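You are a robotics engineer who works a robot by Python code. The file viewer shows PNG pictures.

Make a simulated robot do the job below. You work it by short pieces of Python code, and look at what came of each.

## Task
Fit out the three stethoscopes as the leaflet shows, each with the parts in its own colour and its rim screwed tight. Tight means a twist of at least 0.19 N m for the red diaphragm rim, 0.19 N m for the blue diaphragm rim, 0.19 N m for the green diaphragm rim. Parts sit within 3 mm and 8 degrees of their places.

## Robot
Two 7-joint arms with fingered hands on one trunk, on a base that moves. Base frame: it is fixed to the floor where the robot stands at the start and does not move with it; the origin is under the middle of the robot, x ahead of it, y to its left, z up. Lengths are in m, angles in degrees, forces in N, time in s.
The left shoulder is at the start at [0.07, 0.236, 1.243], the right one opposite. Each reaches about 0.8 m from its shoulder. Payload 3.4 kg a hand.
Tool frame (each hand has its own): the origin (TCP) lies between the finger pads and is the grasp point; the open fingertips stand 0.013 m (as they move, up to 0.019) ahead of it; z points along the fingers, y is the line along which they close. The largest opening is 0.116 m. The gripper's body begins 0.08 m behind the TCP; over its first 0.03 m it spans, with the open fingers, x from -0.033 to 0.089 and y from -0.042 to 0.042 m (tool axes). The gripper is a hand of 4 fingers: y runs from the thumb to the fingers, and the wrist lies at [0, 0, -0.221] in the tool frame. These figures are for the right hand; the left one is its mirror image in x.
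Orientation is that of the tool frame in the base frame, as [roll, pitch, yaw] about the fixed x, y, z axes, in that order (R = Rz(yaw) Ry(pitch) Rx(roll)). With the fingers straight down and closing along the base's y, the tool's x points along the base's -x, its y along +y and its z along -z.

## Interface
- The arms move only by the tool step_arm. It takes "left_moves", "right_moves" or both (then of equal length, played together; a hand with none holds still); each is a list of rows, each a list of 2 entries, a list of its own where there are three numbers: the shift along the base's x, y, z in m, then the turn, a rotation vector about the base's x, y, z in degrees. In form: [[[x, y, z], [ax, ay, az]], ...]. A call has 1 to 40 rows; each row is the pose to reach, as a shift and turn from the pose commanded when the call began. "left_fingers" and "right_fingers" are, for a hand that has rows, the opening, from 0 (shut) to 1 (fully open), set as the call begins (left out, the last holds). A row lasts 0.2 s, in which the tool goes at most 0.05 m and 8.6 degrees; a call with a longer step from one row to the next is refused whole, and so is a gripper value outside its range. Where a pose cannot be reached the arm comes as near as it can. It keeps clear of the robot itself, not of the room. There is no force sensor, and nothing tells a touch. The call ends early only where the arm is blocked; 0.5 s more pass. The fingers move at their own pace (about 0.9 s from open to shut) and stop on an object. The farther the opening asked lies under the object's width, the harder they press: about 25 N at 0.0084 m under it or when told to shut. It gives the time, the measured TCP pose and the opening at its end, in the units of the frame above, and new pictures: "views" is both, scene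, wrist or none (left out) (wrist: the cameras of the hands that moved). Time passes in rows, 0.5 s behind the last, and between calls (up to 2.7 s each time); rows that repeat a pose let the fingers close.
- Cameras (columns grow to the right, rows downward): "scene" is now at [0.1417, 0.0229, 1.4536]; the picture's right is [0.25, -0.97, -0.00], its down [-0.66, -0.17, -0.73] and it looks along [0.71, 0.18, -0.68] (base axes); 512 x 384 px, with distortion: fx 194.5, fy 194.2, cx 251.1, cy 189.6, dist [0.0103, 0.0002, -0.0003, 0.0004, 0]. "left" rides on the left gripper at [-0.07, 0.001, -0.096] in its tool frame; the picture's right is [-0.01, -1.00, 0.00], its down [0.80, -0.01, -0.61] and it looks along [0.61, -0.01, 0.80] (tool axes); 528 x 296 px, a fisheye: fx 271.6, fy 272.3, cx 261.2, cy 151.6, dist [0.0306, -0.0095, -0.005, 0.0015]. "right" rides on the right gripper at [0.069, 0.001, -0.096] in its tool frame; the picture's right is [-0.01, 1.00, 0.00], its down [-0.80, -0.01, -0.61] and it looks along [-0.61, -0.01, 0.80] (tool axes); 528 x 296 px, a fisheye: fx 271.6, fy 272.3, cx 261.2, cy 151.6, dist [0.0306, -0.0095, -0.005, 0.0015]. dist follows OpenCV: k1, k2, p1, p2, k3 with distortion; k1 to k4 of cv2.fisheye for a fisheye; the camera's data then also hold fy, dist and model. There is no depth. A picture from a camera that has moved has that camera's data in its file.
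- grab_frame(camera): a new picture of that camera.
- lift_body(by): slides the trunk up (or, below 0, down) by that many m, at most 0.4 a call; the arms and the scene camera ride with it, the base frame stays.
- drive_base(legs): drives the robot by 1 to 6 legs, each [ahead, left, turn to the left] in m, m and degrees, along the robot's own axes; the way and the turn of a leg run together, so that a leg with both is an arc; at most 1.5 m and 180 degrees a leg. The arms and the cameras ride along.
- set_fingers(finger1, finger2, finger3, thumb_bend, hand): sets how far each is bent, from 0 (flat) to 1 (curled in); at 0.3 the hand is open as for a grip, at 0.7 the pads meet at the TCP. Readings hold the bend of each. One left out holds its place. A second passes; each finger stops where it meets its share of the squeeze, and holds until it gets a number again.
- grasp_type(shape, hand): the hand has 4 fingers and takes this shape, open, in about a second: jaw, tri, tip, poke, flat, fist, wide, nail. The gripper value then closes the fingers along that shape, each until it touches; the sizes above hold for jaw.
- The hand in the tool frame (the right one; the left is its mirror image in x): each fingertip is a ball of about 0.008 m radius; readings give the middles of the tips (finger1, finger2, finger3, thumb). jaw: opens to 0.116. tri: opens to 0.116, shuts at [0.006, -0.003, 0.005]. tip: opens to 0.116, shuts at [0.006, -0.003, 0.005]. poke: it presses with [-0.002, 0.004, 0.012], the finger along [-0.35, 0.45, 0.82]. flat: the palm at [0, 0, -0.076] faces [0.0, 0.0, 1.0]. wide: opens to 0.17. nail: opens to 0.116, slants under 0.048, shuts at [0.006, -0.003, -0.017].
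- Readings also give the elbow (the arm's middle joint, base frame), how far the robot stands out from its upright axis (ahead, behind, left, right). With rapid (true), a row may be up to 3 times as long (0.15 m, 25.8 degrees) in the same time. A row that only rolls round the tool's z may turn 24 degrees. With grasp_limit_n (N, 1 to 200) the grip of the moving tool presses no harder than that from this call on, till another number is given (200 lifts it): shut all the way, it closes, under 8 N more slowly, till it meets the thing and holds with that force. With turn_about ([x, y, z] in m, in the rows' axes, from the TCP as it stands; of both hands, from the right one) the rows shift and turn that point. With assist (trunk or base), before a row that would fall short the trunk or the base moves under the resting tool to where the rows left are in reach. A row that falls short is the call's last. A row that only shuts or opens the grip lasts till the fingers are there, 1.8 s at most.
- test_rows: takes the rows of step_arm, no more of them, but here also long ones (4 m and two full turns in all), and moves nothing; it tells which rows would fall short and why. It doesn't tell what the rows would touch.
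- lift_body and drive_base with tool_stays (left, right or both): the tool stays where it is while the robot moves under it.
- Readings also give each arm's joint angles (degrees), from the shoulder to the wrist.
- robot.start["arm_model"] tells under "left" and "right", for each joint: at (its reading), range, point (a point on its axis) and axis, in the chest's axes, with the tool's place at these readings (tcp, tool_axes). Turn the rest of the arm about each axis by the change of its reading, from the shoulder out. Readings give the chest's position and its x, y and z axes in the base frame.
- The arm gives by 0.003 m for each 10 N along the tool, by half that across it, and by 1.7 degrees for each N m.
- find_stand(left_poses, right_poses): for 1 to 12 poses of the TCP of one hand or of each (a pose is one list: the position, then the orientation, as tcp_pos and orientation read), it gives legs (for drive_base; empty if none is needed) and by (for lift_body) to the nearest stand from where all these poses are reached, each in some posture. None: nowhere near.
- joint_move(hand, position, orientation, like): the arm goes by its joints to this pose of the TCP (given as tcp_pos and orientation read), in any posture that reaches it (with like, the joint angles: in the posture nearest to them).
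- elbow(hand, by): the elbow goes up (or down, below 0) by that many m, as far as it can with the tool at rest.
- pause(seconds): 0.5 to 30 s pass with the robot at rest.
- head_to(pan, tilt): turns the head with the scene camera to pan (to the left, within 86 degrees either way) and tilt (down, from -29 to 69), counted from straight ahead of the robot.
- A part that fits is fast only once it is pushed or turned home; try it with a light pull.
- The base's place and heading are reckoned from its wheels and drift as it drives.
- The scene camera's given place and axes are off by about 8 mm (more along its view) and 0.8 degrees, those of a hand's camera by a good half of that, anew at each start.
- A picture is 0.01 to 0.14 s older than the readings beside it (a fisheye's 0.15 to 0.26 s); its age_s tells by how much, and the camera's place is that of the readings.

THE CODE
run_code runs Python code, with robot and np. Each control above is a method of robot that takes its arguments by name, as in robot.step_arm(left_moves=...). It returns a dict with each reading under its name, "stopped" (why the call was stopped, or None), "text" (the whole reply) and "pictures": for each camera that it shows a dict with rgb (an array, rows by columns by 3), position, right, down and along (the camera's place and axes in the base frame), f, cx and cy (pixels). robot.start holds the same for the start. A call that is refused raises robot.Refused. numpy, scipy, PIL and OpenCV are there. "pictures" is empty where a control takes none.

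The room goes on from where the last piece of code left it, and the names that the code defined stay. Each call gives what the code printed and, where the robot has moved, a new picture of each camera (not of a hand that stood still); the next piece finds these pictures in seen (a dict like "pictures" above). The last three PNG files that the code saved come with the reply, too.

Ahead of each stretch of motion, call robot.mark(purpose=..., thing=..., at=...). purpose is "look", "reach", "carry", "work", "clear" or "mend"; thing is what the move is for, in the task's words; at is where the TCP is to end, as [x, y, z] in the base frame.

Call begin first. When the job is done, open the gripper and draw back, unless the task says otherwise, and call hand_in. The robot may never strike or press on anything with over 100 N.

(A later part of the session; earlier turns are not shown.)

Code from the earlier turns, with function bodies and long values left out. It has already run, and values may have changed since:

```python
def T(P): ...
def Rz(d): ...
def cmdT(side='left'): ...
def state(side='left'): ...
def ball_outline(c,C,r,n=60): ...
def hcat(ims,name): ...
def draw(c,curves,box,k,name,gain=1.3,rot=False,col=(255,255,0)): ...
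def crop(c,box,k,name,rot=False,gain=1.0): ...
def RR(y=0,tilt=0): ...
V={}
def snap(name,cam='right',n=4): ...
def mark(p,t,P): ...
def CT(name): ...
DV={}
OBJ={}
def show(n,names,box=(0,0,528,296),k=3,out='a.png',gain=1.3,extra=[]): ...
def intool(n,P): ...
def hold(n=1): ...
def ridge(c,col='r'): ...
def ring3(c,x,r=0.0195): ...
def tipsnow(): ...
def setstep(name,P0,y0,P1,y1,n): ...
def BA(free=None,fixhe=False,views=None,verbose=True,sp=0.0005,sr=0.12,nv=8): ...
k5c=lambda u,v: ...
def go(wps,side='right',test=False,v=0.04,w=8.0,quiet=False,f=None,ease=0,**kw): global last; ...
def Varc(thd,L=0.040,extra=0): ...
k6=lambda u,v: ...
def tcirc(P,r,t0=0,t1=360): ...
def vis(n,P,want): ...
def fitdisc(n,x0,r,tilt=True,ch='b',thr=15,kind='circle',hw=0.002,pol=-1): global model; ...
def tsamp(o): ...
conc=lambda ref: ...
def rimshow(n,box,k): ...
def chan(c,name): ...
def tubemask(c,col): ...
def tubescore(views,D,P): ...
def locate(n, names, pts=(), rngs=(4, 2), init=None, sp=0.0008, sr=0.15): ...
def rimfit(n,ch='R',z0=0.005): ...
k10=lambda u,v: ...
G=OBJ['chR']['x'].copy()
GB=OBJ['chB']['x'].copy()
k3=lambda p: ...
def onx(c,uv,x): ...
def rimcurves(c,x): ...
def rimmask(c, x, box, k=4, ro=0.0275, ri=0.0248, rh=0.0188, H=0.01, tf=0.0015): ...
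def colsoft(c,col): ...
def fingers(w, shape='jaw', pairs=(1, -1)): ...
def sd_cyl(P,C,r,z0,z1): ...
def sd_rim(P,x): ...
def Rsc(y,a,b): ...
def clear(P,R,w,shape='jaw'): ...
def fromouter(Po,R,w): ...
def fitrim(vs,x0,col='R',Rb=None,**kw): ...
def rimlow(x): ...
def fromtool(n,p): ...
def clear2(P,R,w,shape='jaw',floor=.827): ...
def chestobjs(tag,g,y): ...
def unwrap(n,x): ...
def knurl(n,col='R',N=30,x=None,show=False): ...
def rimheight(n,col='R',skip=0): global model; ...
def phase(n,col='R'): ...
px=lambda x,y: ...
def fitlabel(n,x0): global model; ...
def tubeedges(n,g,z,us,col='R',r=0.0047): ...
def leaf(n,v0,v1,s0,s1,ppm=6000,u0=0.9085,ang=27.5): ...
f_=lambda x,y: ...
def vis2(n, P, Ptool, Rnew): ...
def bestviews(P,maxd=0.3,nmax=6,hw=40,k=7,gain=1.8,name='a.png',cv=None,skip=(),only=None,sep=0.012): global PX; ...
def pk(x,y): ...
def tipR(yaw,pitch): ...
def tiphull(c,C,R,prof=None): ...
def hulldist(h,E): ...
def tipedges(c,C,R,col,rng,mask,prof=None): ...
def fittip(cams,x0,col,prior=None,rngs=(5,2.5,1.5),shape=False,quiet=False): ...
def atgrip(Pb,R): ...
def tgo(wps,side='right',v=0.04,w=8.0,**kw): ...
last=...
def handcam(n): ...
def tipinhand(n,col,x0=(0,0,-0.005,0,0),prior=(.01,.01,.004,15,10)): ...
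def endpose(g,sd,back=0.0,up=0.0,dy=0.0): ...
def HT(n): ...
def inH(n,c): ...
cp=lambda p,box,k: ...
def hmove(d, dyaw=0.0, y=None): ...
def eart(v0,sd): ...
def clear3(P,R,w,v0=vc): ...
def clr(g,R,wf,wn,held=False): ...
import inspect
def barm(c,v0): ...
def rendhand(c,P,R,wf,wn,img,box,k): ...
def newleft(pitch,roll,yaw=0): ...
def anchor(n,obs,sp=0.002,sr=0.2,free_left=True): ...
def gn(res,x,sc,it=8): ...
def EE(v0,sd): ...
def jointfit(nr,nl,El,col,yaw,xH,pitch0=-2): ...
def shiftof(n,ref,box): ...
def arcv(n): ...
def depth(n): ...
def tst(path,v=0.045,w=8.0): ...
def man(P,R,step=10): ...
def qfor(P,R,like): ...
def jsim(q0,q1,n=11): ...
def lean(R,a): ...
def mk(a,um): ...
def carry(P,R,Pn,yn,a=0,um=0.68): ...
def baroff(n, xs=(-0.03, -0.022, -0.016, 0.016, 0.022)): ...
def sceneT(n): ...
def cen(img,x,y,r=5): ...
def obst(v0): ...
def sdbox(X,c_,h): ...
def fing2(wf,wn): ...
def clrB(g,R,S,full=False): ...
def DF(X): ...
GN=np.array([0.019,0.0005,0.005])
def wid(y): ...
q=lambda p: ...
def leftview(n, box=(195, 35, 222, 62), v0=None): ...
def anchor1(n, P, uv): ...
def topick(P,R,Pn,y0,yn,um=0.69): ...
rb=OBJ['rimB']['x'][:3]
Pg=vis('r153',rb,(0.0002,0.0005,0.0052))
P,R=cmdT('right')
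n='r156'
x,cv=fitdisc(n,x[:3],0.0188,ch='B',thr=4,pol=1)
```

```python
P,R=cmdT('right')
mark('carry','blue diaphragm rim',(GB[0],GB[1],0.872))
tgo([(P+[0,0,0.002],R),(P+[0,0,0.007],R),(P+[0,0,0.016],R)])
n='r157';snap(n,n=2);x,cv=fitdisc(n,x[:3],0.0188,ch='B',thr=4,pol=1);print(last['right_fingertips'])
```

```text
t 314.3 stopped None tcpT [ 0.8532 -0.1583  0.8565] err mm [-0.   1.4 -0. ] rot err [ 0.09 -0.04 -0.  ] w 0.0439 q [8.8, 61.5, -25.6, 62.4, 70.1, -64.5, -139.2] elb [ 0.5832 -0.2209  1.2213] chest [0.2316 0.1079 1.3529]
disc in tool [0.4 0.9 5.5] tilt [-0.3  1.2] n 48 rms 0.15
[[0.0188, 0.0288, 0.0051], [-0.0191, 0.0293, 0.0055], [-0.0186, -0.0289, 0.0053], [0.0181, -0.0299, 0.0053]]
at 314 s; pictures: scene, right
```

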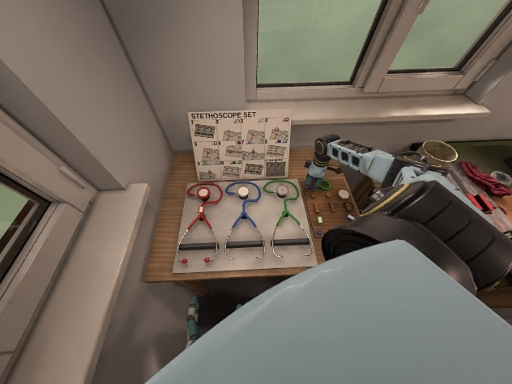

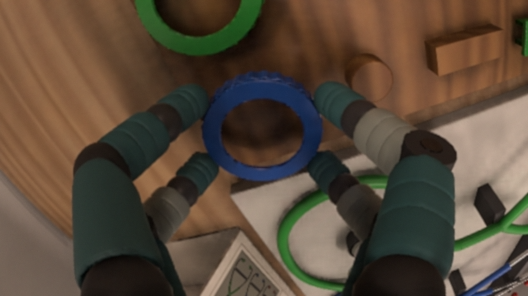

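```python
P,R=cmdT('right');Pn=np.array([GB[0],GB[1],0.889]);Rn=RR(-80)
tgo([(np.array([0.846,-0.152,0.885]),RR(-110)),(np.array([0.826,-0.11,0.902]),RR(-104)),(np.array([0.815,0.10,0.902]),RR(-83)),(Pn+[0,-0.008,0.005],Rn),(Pn,Rn)],v=0.044,ease=2)
n='r158';snap(n,n=4);x,cv=fitdisc(n,x[:3],0.0188,ch='B',thr=4,pol=1);print(last['right_fingertips'])
names=['B90base','B90wall','rimRed'];nm=chestobjs('B80',GB,-80)
locate(n,['B90base','rimRed']+nm[2:],sp=0.0015);lip=np.array([GB[0],GB[1],0.868]);print(np.round(intool(n,lip)*1e3,1))
show(n,['B90base','rimRed']+nm[2:],box=(130,30,400,296),k=4,out='a.png',gain=1.6,extra=[cv])
```

```text
t 317.6 stopped None tcpT [0.8141 0.144  0.8893] err mm [-0.2 -0.4  0.3] rot err [ 0.13 -0.18 -0.2 ] w 0.0433 q [34.4, 35.3, -43.7, 71.9, 47.8, -82.0, -135.5] elb [ 0.6216 -0.0857  1.1683] chest [0.2327 0.1081 1.3533]
disc in tool [0.8 0.7 5.6] tilt [-0.   0.9] n 45 rms 0.16
[[0.0188, 0.0288, 0.0051], [-0.0191, 0.0293, 0.0055], [-0.0186, -0.0289, 0.0053], [0.0181, -0.0299, 0.0053]]
r158 dv [1.6 0.9 0.5] [ 0.09 -0.08  0.01] {'B90base': 24, 'rimRed': 48, 'B80walla': 24, 'B80wallb': 24, 'B80dia': 10}
[-0.5  1.3 21.5]
at 318 s; pictures: scene, right, a.png
```

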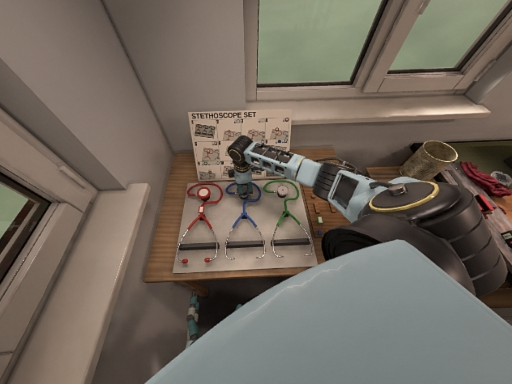

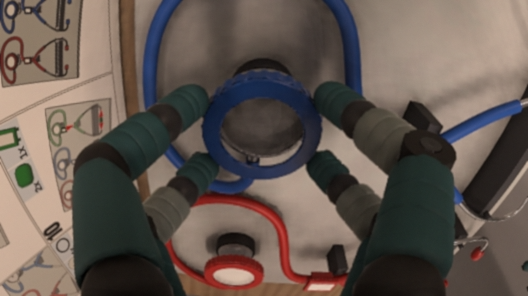

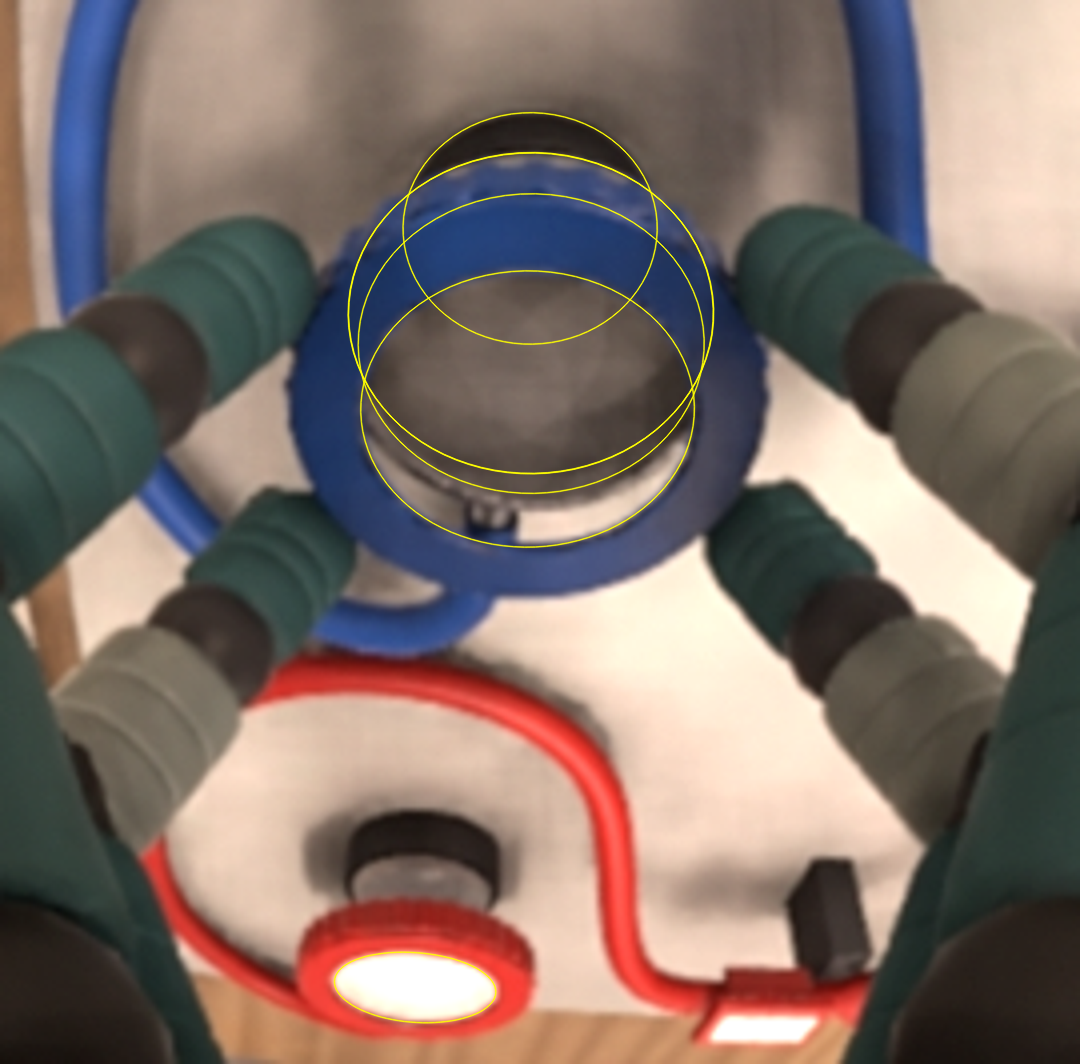

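```python
R=RR(-80);Pa=vis('r158',lip,(0.0007,0.0007,0.0175));Pb=vis('r158',lip,(0.0007,0.0007,0.0125))
tgo([(Pa,R),(Pb,R)],ease=1)
n='r159';snap(n,n=4);x,cv=fitdisc(n,x[:3],0.0188,ch='B',thr=4,pol=1);print(last['right_fingertips'])
locate(n,['B90base','rimRed'],sp=0.0015,init=DV['r158']);print(np.round(intool(n,lip)*1e3,1))
show(n,['B90base','rimRed','B80dia'],box=(130,30,400,296),k=4,out='a.png',gain=1.6,extra=[cv])
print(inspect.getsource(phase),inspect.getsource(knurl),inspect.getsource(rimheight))
```

```text
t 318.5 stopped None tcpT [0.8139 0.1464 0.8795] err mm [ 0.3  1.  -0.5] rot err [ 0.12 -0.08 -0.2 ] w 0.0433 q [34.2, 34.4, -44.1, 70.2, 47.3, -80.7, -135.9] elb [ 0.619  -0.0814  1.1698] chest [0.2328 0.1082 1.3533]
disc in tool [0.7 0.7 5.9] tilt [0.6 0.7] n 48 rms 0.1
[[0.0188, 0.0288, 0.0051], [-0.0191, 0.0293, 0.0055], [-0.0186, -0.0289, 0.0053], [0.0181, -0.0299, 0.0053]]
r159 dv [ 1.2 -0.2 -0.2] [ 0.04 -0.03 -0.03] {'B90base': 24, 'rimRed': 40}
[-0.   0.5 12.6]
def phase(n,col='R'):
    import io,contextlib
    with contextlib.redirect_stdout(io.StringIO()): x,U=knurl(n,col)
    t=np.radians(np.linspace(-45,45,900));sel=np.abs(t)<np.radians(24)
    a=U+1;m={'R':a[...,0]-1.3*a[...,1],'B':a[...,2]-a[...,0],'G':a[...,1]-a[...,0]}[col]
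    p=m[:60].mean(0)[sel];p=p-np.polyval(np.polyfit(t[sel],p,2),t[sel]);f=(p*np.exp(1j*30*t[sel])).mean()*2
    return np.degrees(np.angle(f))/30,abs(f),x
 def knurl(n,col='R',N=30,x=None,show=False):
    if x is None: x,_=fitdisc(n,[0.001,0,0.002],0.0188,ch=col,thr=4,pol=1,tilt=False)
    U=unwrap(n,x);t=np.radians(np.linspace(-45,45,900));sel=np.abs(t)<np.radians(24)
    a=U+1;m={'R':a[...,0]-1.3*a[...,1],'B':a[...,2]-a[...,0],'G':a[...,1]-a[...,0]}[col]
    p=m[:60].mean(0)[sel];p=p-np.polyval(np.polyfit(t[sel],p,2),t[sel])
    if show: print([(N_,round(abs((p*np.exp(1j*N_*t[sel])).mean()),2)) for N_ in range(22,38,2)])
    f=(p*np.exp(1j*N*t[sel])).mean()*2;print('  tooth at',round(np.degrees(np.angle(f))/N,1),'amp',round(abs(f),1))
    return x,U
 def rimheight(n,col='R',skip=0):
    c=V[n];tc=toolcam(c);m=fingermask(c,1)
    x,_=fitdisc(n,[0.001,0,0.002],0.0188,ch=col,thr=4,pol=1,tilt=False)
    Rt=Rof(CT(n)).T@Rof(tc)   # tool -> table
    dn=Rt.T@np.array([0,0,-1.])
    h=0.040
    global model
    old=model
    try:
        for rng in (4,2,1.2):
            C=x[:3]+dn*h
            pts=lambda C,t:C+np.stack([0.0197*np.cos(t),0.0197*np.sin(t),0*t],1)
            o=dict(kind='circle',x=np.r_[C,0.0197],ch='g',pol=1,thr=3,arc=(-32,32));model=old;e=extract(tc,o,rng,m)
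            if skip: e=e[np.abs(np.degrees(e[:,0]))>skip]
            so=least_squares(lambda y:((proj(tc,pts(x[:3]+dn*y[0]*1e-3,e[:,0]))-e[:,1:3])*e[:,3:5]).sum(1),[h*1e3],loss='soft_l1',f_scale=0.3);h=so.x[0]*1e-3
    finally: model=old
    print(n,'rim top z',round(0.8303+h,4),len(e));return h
at 319 s; pictures: scene, right, a.png
```

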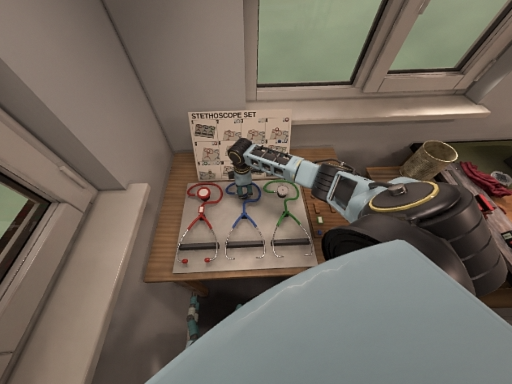

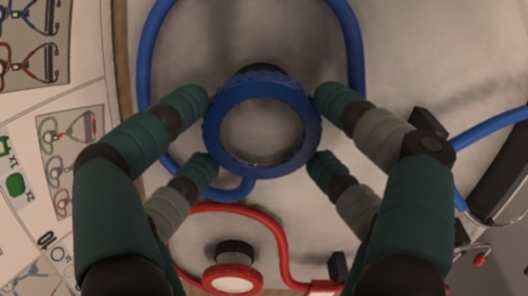

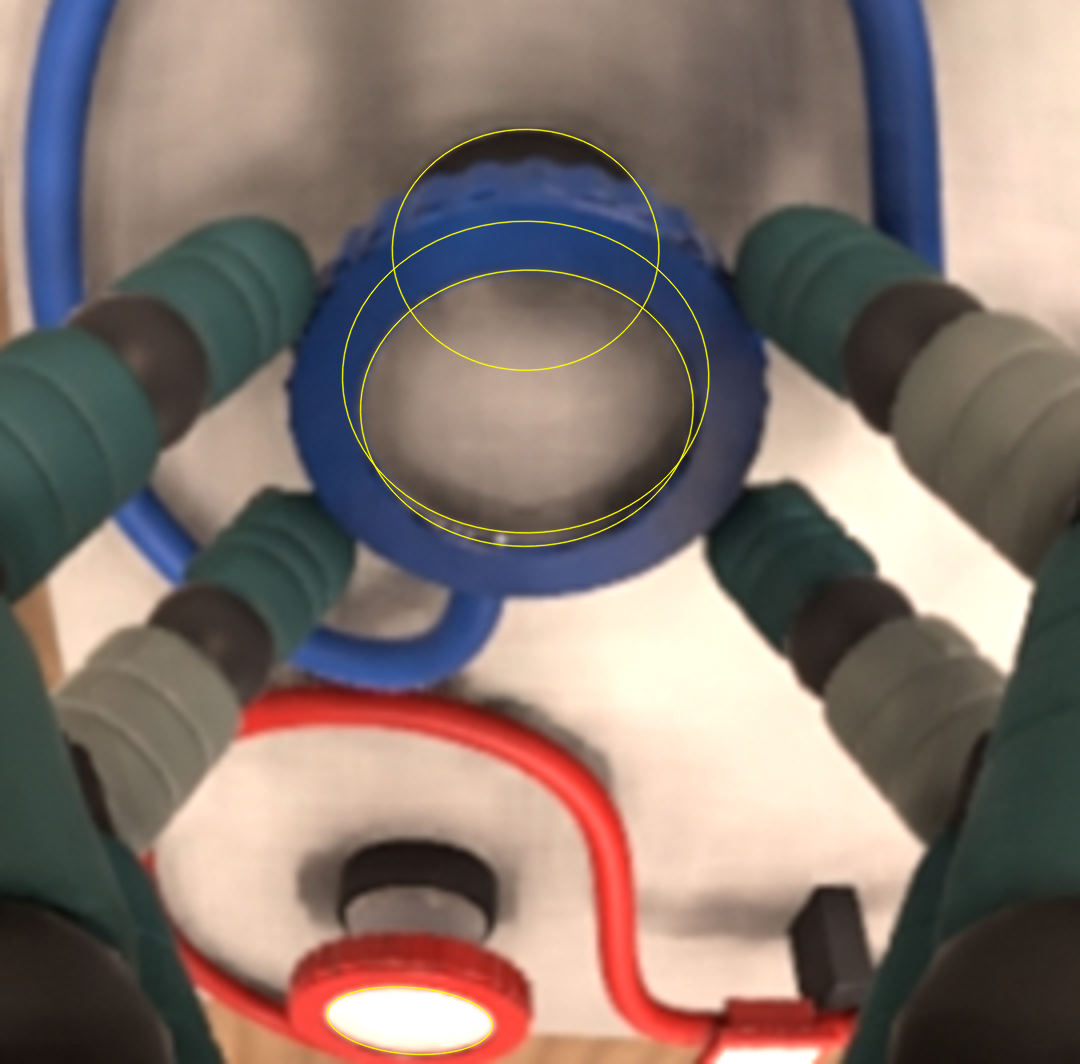

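```python
import io,contextlib
def yawof(Rb): Rt=Rz(-14.5)@Rb@RR(0).T;return np.degrees(np.arctan2(Rt[1,0],Rt[0,0]))
for i in range(50,72):
    m='r%d'%i
    if m in V and V[m].get('cmd') is not None:
        p=T(V[m]['cmd'][0])
        if np.linalg.norm(p[:2]-G[:2])<0.01:
            with contextlib.redirect_stdout(io.StringIO()):
                try: h=rimheight(m,'R');xx,_=fitdisc(m,[0.001,0,0.002],0.0188,ch='R',thr=4,pol=1,tilt=False)
                except Exception: h=0;xx=np.zeros(3)
            print(m,np.round(p,4),'y',round(yawof(V[m]['cmd'][1])),'w',round((V[m]['tips'][0,1]-V[m]['tips'][3,1])*1e3-16),'rim',np.round(xx[:3]*1e3,1),'top',round(0.8303+h,4))
rimheight('r159','B')
```

```text
r52 [0.8143 0.3123 0.892 ] y 90 w 45 rim [0.9 0.5 5.5] top 0.8623
r53 [0.8152 0.3118 0.8793] y 90 w 45 rim [0.9 0.5 5.5] top 0.8726
r54 [0.8152 0.3118 0.8748] y 90 w 45 rim [1.2 0.3 4.4] top 0.8693
r55 [0.8152 0.3118 0.8718] y 41 w 41 rim [1.2 0.  0.3] top 0.8691
r56 [0.8152 0.3118 0.8718] y -119 w 40 rim [0.8 0.8 0.8] top 0.8697
r57 [0.8152 0.3118 0.8718] y 158 w 40 rim [1.3 0.7 0.9] top 0.8689
r58 [0.8152 0.3118 0.8753] y 158 w 40 rim [1.3 0.7 1.3] top 0.8689
r59 [0.8155 0.312  0.8718] y 136 w 49 rim [2.1 0.5 1.7] top 0.8687
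r60 [0.8149 0.3126 0.8715] y 136 w 43 rim [1.5 0.2 1. ] top 0.8692
r61 [0.8149 0.3126 0.8715] y 35 w 43 rim [1.3 0.3 1. ] top 0.8692
r62 [0.8149 0.3126 0.8715] y -44 w 43 rim [1.1 1.  1.3] top 0.8686
r63 [0.8149 0.3126 0.8715] y -123 w 43 rim [1.4 0.8 1. ] top 0.8684
r64 [0.8149 0.3126 0.8715] y 158 w 42 rim [1.2 0.6 0.9] top 0.8677
r65 [0.8149 0.3126 0.8705] y -64 w 40 rim [0.1 1.3 0.8] top 0.8683
r66 [0.8149 0.3126 0.8705] y -84 w 40 rim [0.2 1.2 0.7] top 0.8681
r67 [0.8149 0.3126 0.8705] y -104 w 40 rim [0.4 1.2 0.5] top 0.8681
r68 [0.8149 0.3126 0.8705] y -136 w 41 rim [0.6 1.2 0.4] top 0.868
r69 [0.8149 0.3126 0.8705] y -168 w 40 rim [1.1 0.7 0.6] top 0.8681
r70 [0.8149 0.3126 0.8705] y 160 w 40 rim [1.  0.8 0.6] top 0.8678
r71 [0.8149 0.3126 0.8925] y 163 w 50 rim [ 5.2 -1.1 -3.2] top 0.8656
disc in tool [0.4 0.7 6.3] tilt [0. 0.] n 48 rms 0.19
r159 rim top z 0.8727 24
at 319 s; pictures: none, as the robot has not moved
```

```python
P,R=cmdT('right');Ps=P+R@[-0.0003,0,0]+[0,0,-0.008]
tgo([(P+[0,0,-0.0045],R),(Ps,R)],quiet=True)
n='r160';snap(n,n=3);rimheight(n,'B');x,cv=fitdisc(n,(0.0007,0.0007,0.001),0.0188,ch='B',thr=4,pol=1);print(last['right_fingertips']);state('right')
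def turn(y0,y1,P,step=23.0):
    k=int(np.ceil(abs(y1-y0)/step));return [(P,RR(y0+(y1-y0)*(i+1)/k),1,30) for i in range(k)]
print(tst(turn(-80,-380,Ps)),tst(turn(-80,-390,Ps)))
crop(CT(n),(170,40,360,210),5,'a.png',gain=1.7)
```

```text
disc in tool [1.  0.6 0.6] tilt [-0.  0.] n 47 rms 0.16
r160 rim top z 0.8696 24
disc in tool [1.2 0.6 0.3] tilt [-0.1  0.8] n 47 rms 0.14
[[0.0188, 0.0288, 0.0051], [-0.0191, 0.0293, 0.0055], [-0.0186, -0.0289, 0.0053], [0.0181, -0.0299, 0.0053]]
t 319.5 stopped None tcpT [0.8131 0.1454 0.8727] err mm [-0.4 -0.2  0.7] rot err [ 0.23 -0.16 -0.2 ] w 0.0434 q [34.2, 33.7, -44.4, 68.5, 47.0, -79.6, -136.4] elb [ 0.6174 -0.079   1.1695] chest [0.2324 0.1081 1.3534]
(14, 'every row is in reach') (14, 'every row is in reach')
at 319 s; pictures: scene, right, a.png
```

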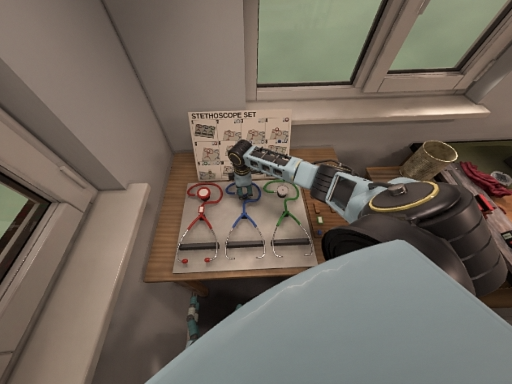

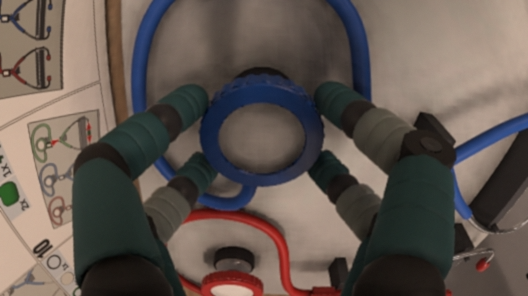

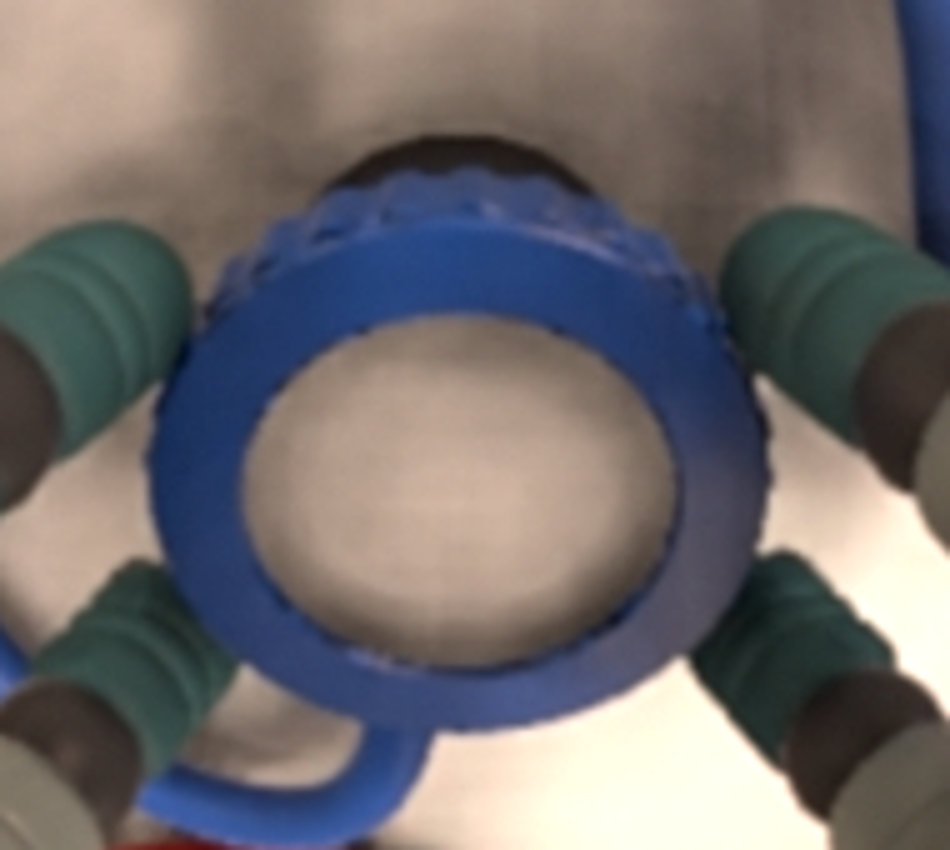

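```python
mark('work','blue diaphragm rim',Ps)
tgo(hold(1),f=0.030/0.116,grasp_limit_n=6,quiet=True)
snap('r161',n=3);print(phase('r161','B')[:2])
tgo(turn(-80,-384,Ps))
n='r162';snap(n,n=3);print(phase(n,'B')[:2]);rimheight(n,'B');x,cv=fitdisc(n,(0.0007,0.0007,0.001),0.0188,ch='B',thr=4,pol=1);print(last['right_fingertips'])
hcat([crop(CT(n),(180,50,350,200),4,None,gain=1.7) for n in ('r161','r162')],'a.png')
```

```text
(np.float64(3.780439159489008), np.float64(3.447009634751524))
t 323.3 stopped None tcpT [0.813  0.1453 0.8719] err mm [-0.6 -0.4 -0.1] rot err [ 0.21  0.23 -0.  ] w 0.0415 q [24.6, -4.1, 16.2, 68.3, -10.1, -91.2, 134.0] elb [0.5305 0.0342 1.1138] chest [0.2328 0.1086 1.3533]
(np.float64(2.406221986584528), np.float64(3.122928740239012))
disc in tool [1.4 0.9 0.2] tilt [-0.  0.] n 45 rms 0.17
r162 rim top z 0.8686 24
disc in tool [ 1.6  0.9 -0.1] tilt [-0.4  0.7] n 45 rms 0.13
[[0.0193, 0.0295, 0.0042], [-0.0183, 0.0279, 0.0048], [-0.0193, -0.0276, 0.0035], [0.0195, -0.0293, 0.0036]]
at 323 s; pictures: scene, right, a.png
```

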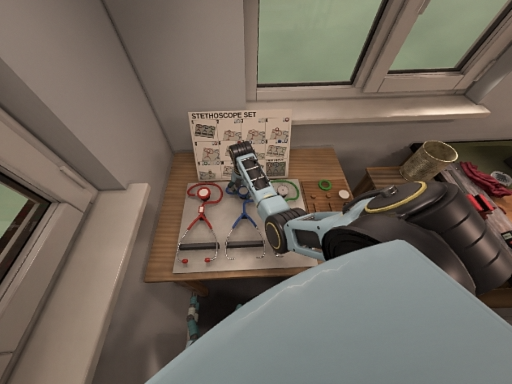

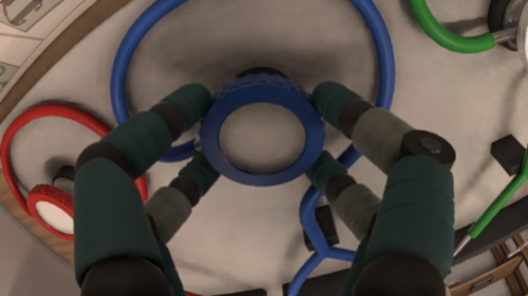

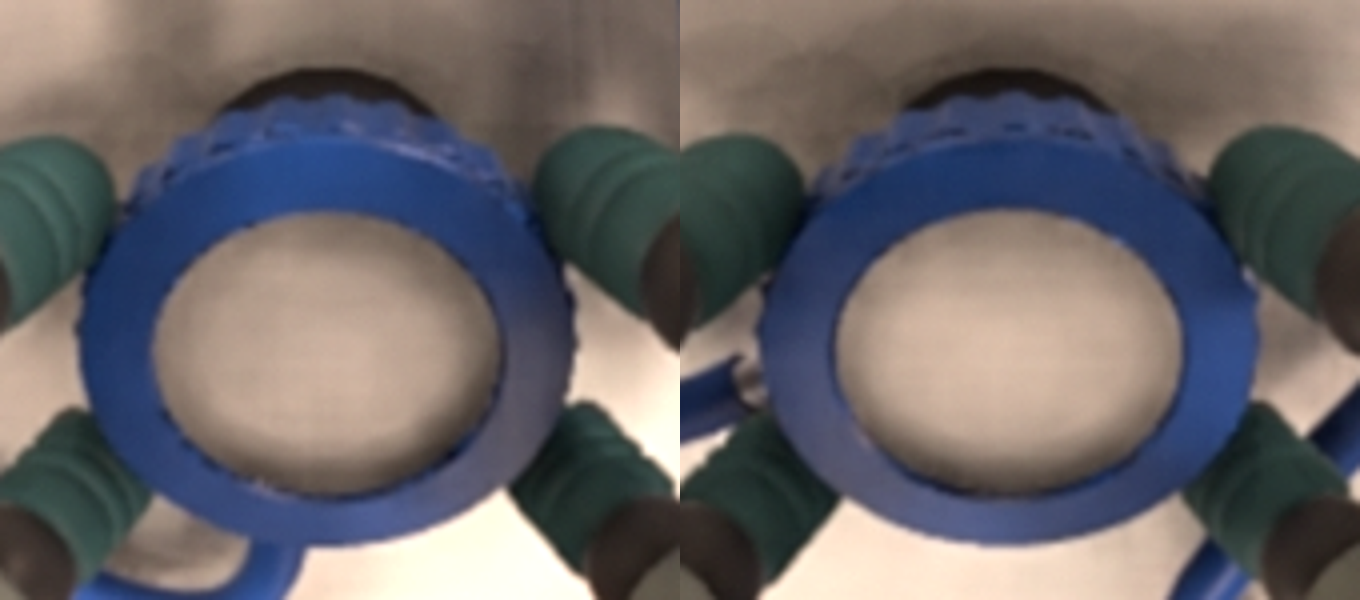

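```python
for ye in (-410,-420,-430,-440): print(ye,tst(turn(-384,ye,Ps)))
Pu=Ps+[0,0,0.008]
for yb in (-60,-45,-35,-25): print(yb,tst(turn(-384,-414,Ps)+[(Pu,RR(-414))]+turn(-414,yb,Pu)+[(Ps,RR(yb))]))
print({y:clear2(Ps-[0,0,0.0005],RR(y),0.049)['tube'][0] for y in range(-90,1,10)})
```

```text
-410 (2, 'every row is in reach')
-420 (2, 'every row is in reach')
-430 (2, 'every row is in reach')
-440 (3, "right hand would fall short: row 3 (row 3: the arm would meet the robot's body; short by 0.0 m and 7.0 degrees; another posture of the arm reaches the last pose; with ass")
-60 (20, 'every row is in reach')
-45 (21, 'every row is in reach')
-35 (21, 'every row is in reach')
-25 (21, 'right hand would fall short: row 20, 21 (row 20: joint 7 at its end (1 is at the shoulder); short by 0.0 m and 7.0 degrees; another posture of the arm reaches the last po')
{-90: 1.8, -80: 4.8, -70: 4.2, -60: 0.5, -50: -0.8, -40: -0.1, -30: -2.9, -20: -2.6, -10: 2.3, 0: 8.1}
at 323 s; pictures: scene
```

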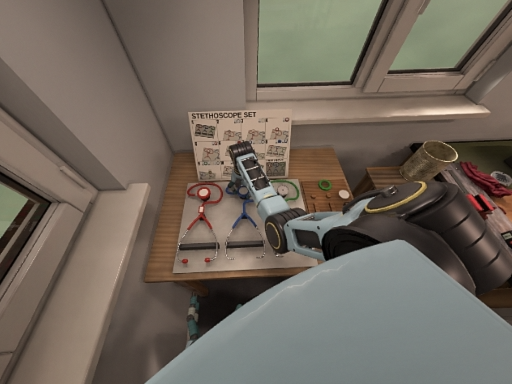

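```python
Ps2=Ps+[0,0,-0.0005]
tgo([(Ps+[0,0,0.002],RR(-384)),(Pu,RR(-381))]+turn(-381,-74,Pu)+[(Ps+[0,0,0.003],RR(-71)),(Ps2,RR(-70))],f=0.049/0.116,grasp_limit_n=10)
n='r163';snap(n,n=3);rimheight(n,'B');x,cv=fitdisc(n,(0.0007,0.0007,0.001),0.0188,ch='B',thr=4,pol=1);print(last['right_fingertips'])
crop(CT(n),(180,50,350,200),4,'a.png',gain=1.7)
```

```text
t 327.2 stopped None tcpT [0.8127 0.1453 0.8718] err mm [-0.9 -0.4  0.3] rot err [-0.16  0.15  0.1 ] w 0.0485 q [35.3, 34.2, -46.7, 68.0, 48.5, -78.9, -146.1] elb [ 0.6231 -0.0766  1.1685] chest [0.2324 0.1096 1.3541]
disc in tool [ 0.7 -0.1  1.1] tilt [ 0. -0.] n 48 rms 0.15
r163 rim top z 0.869 24
disc in tool [ 0.6 -0.1  1.2] tilt [ 0.3 -0.2] n 48 rms 0.1
[[0.0182, 0.0322, 0.0049], [-0.0186, 0.0323, 0.005], [-0.0193, -0.032, 0.0048], [0.0192, -0.0315, 0.0055]]
at 327 s; pictures: scene, right, a.png
```

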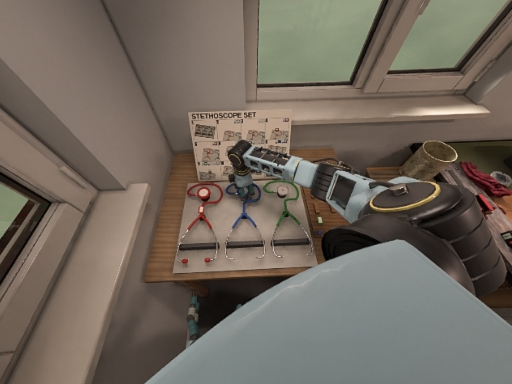

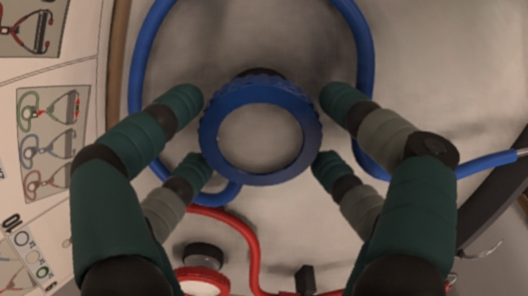

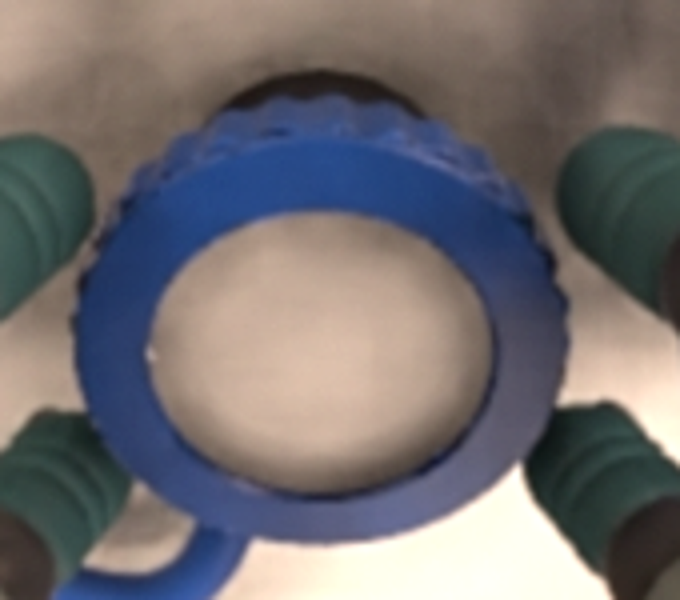

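```python
Ps2=Ps2+RR(-70)@[0,-0.0004,0.0002]
tgo([(Ps2,RR(-70))],f=0.030/0.116,grasp_limit_n=6,quiet=True)
snap('r164',n=3);print(phase('r164','B')[:2])
tgo(turn(-70,-425,Ps2))
n='r165';snap(n,n=3);print(phase(n,'B')[:2]);rimheight(n,'B');print(last['right_fingertips'])
hcat([crop(CT(n),(180,50,350,200),4,None,gain=1.7) for n in ('r164','r165')],'a.png')
```

```text
(np.float64(4.878486419460037), np.float64(3.9755272309033205))
t 331.8 stopped None tcpT [0.8134 0.1453 0.8705] err mm [-0.5 -0.5 -0.8] rot err [ 0.14  0.18 -0.1 ] w 0.0419 q [26.7, -9.6, 24.8, 67.9, -18.7, -89.5, 169.6] elb [0.5208 0.0598 1.1212] chest [0.2329 0.1099 1.3528]
(np.float64(3.0818274239252568), np.float64(3.616051402920888))
disc in tool [1.1 0.4 0.3] tilt [0. 0.] n 48 rms 0.1
r165 rim top z 0.8681 24
[[0.0191, 0.0274, 0.0047], [-0.0192, 0.0283, 0.0049], [-0.0186, -0.0283, 0.0044], [0.0187, -0.0287, 0.0039]]
at 332 s; pictures: scene, right, a.png
```

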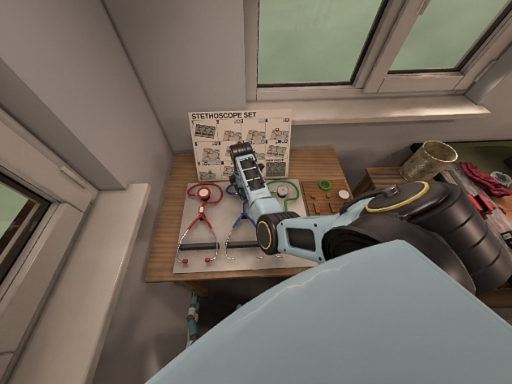

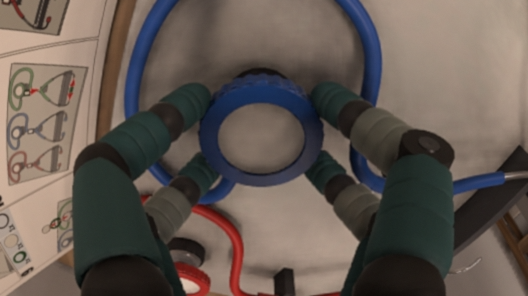

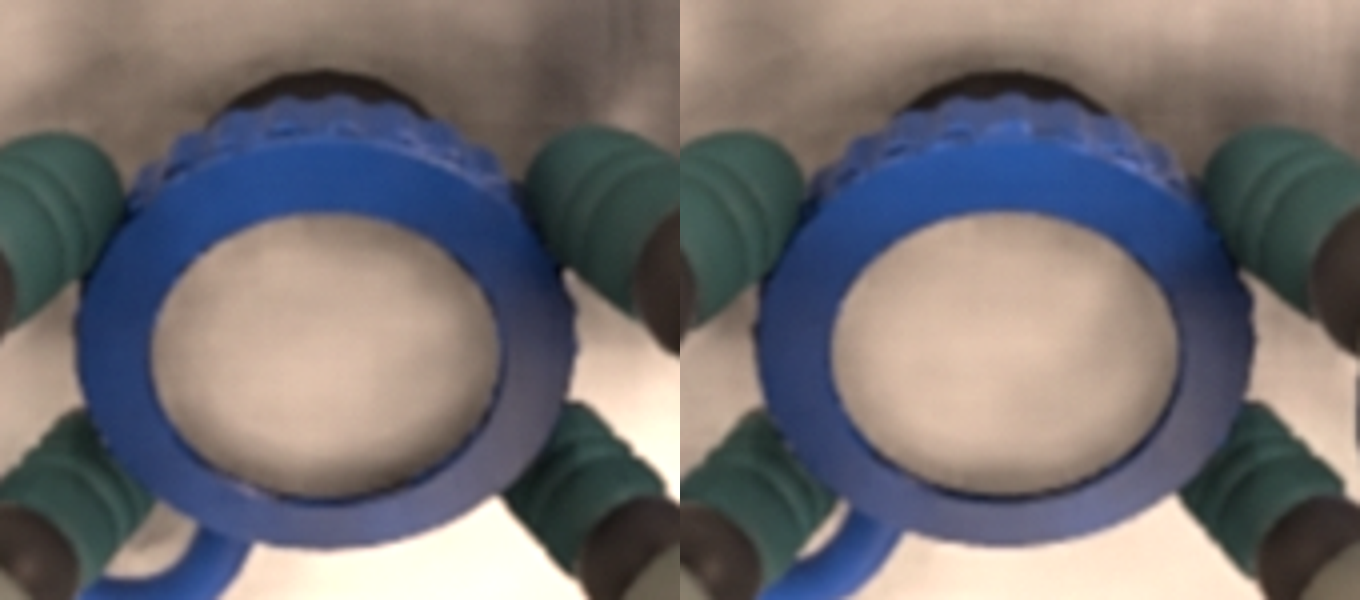

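```python
Pu=Ps2+[0,0,0.008];Ps3=Ps2+[0,0,-0.0003]
tgo([(Ps2+[0,0,0.002],RR(-425)),(Pu,RR(-422))]+turn(-422,-259,Pu)+[(Ps2+[0,0,0.003],RR(-256)),(Ps3,RR(-255))],f=0.049/0.116,grasp_limit_n=10,quiet=True)
n='r166';snap(n,n=2);x,cv=fitdisc(n,(0.0007,0.0007,0.001),0.0188,ch='B',thr=4,pol=1)
if abs(x[2]-0.001)<0.0016 and np.abs(x[:2]-0.0006).max()<0.0016:
    tgo(hold(1),f=0.030/0.116,grasp_limit_n=6,quiet=True)
    snap('r167',n=3);print(phase('r167','B')[:2])
    tgo(turn(-255,-347,Ps3))
    n='r168';snap(n,n=3);print(phase(n,'B')[:2]);rimheight(n,'B');print(last['right_fingertips'])
    hcat([crop(CT(n),(180,50,350,200),4,None,gain=1.7) for n in ('r167','r168')],'a.png')
```

```text
disc in tool [0.1 1.  0.7] tilt [-0.  -0.2] n 48 rms 0.15
(np.float64(5.048861586071644), np.float64(3.033285570027634))
t 336.8 stopped None tcpT [0.8137 0.1453 0.8712] err mm [-0.2 -0.5  0.2] rot err [0.17 0.14 0.6 ] w 0.0407 q [23.4, 1.9, 7.7, 68.1, -1.1, -91.5, 101.8] elb [0.5373 0.0151 1.1123] chest [0.2322 0.1102 1.3523]
(np.float64(1.8372000901671397), np.float64(2.9849001073651293))
disc in tool [1.1 1.  0.4] tilt [-0.  0.] n 48 rms 0.25
r168 rim top z 0.868 24
[[0.0193, 0.027, 0.0046], [-0.0188, 0.029, 0.005], [-0.019, -0.0275, 0.0052], [0.0184, -0.0276, 0.0036]]
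at 337 s; pictures: scene, right, a.png
```

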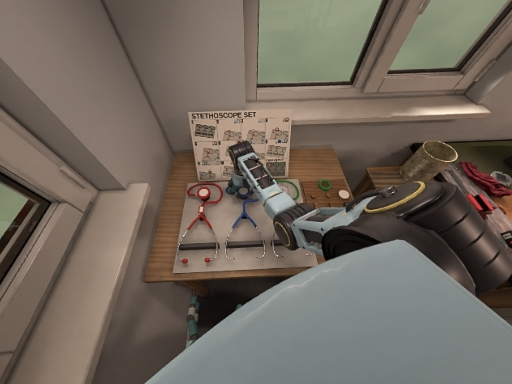

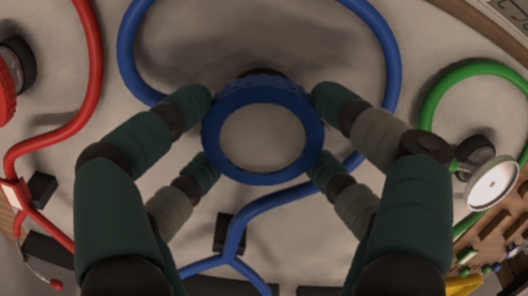

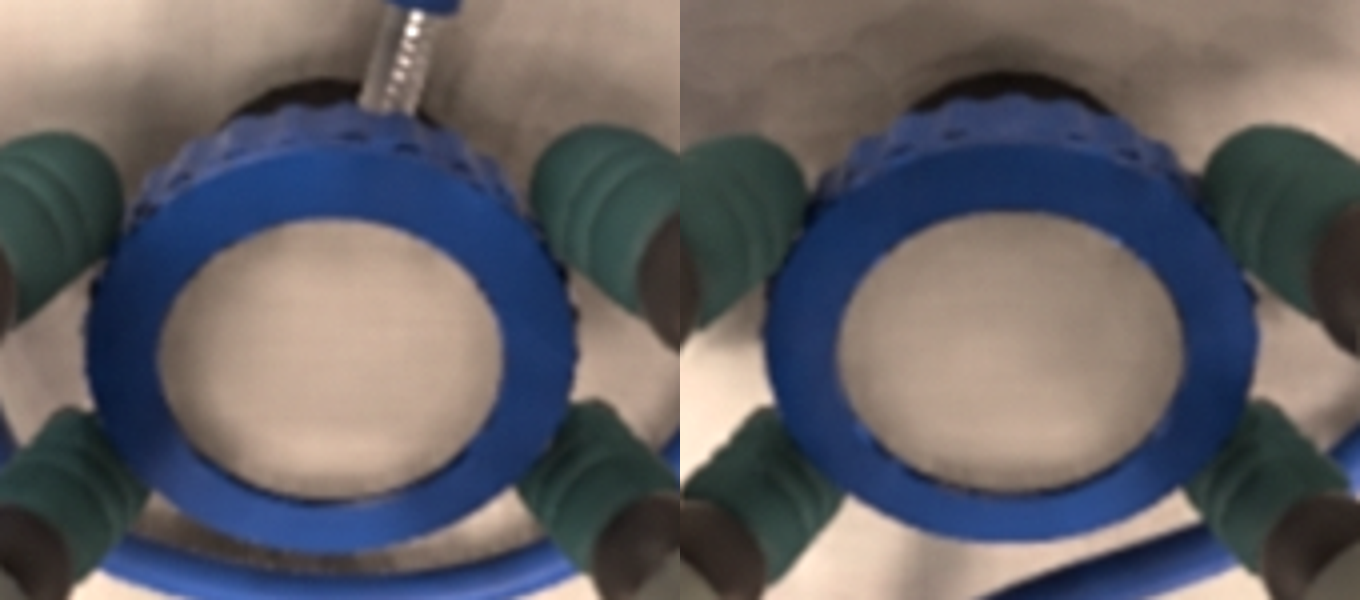

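```python
tgo(turn(-347,-363,Ps3,step=8))
n='r169';snap(n,n=4);print(phase(n,'B')[:2]);rimheight(n,'B');print(last['right_fingertips'])
hcat([crop(CT(n),(200,55,325,110),6,None,gain=1.9) for n in ('r168','r169')],'a.png')
```

```text
t 338.3 stopped None tcpT [0.813  0.1456 0.8711] err mm [-0.9 -0.2  0.1] rot err [-0.29  0.21  0.7 ] w 0.0407 q [24.2, -0.7, 11.1, 67.5, -5.3, -91.4, 115.6] elb [0.5355 0.0255 1.1133] chest [0.2312 0.109  1.3529]
(np.float64(-2.8569658321626963), np.float64(2.7517311449886344))
disc in tool [2.  1.  0.3] tilt [0. 0.] n 46 rms 0.16
r169 rim top z 0.8673 24
[[0.0184, 0.0297, 0.0047], [-0.0188, 0.029, 0.005], [-0.019, -0.0275, 0.0052], [0.0185, -0.0282, 0.0042]]
at 338 s; pictures: scene, right, a.png
```

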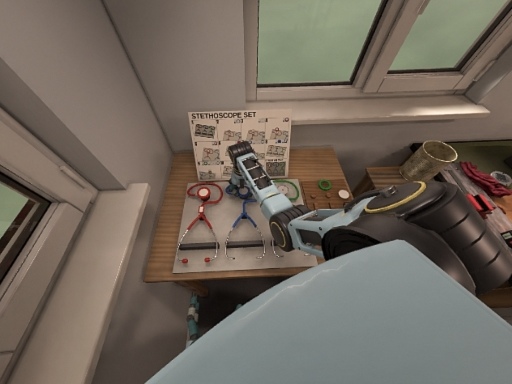

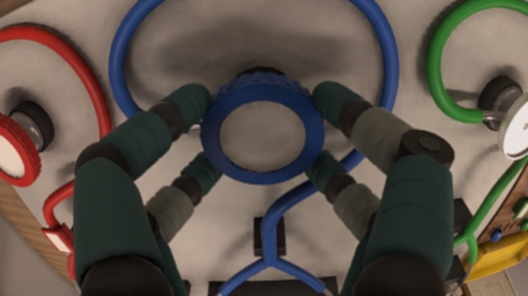

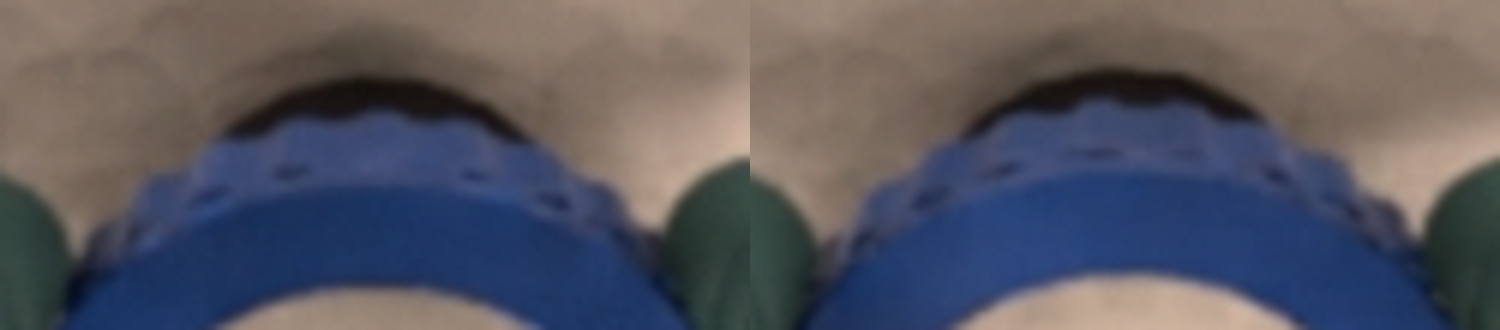

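```python
tb=OBJ['tagB']['x'];c=CT('r115');DV['r115']=np.zeros(6);locate('r115',['gasM','gasR','tagB','tagG']);c=CT('r115')
def drawh(c,P,R,w,zmax=0.85,wn=None):
    S=fing2(w,w if wn is None else wn);X=P+S[:,:3]@R.T;return [ball_outline(c,p,r) for p,r in zip(X,S[:,3]) if p[2]-r<zmax]
GP=GN.copy();Rn=Rsc(50.3,0,-25);Pn=atgrip((tb[0],tb[1],0.8392),Rn)
hcat([draw(c,drawh(c,np.array([tb[0],tb[1],0.844]),RR(50.3),0.027,0.835),(330,0,490,250),4,None,gain=1.6),draw(c,drawh(c,Pn,Rn,0.028,0.8445),(330,0,490,250),4,None,gain=1.6)],'a.png')
for m in ['r%d'%i for i in range(72,83)]: print(m,np.round(T(V[m]['cmd'][0]),4),round(yawof(V[m]['cmd'][1])),np.round(V[m]['tips'][:,1]*1e3,1))
```

```text
r115 dv [-1.1  0.7 -0.2] [-0.    0.11  0.08] {'gasM': 31, 'gasR': 33, 'tagB': 21, 'tagG': 8}
r72 [ 0.6802 -0.2388  0.8738] -178 [ 23.1  22.4 -24.4 -22.8]
r73 [ 0.681  -0.2374  0.8438] -178 [ 21.5  20.6 -21.2 -21.3]
r74 [ 0.6801 -0.2384  0.843 ] -178 [ 16.9  15.9 -17.4 -16.5]
r75 [0.7318 0.3123 0.898 ] -178 [ 16.9  15.9 -15.8 -16.5]
r76 [0.7299 0.3128 0.8903] -176 [ 16.9  15.9 -15.8 -16.5]
r77 [0.7297 0.3128 0.8768] -176 [ 16.9  15.9 -15.8 -16.5]
r78 [0.7297 0.3128 0.8738] -176 [ 15.6  14.7 -15.8 -13.7]
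r79 [0.7297 0.3128 0.8813] -176 [ 17.2  16.8 -16.  -15.5]
r80 [0.7297 0.3128 0.9013] -176 [ 20.3  22.5 -22.  -22.4]
r81 [ 0.6468 -0.2413  0.8721] 0 [ 15.7  15.7 -16.1 -15.9]
r82 [ 0.6468 -0.2413  0.8721] 0 [ 15.7  15.7 -16.1 -15.9]
at 338 s; pictures: a.png
```

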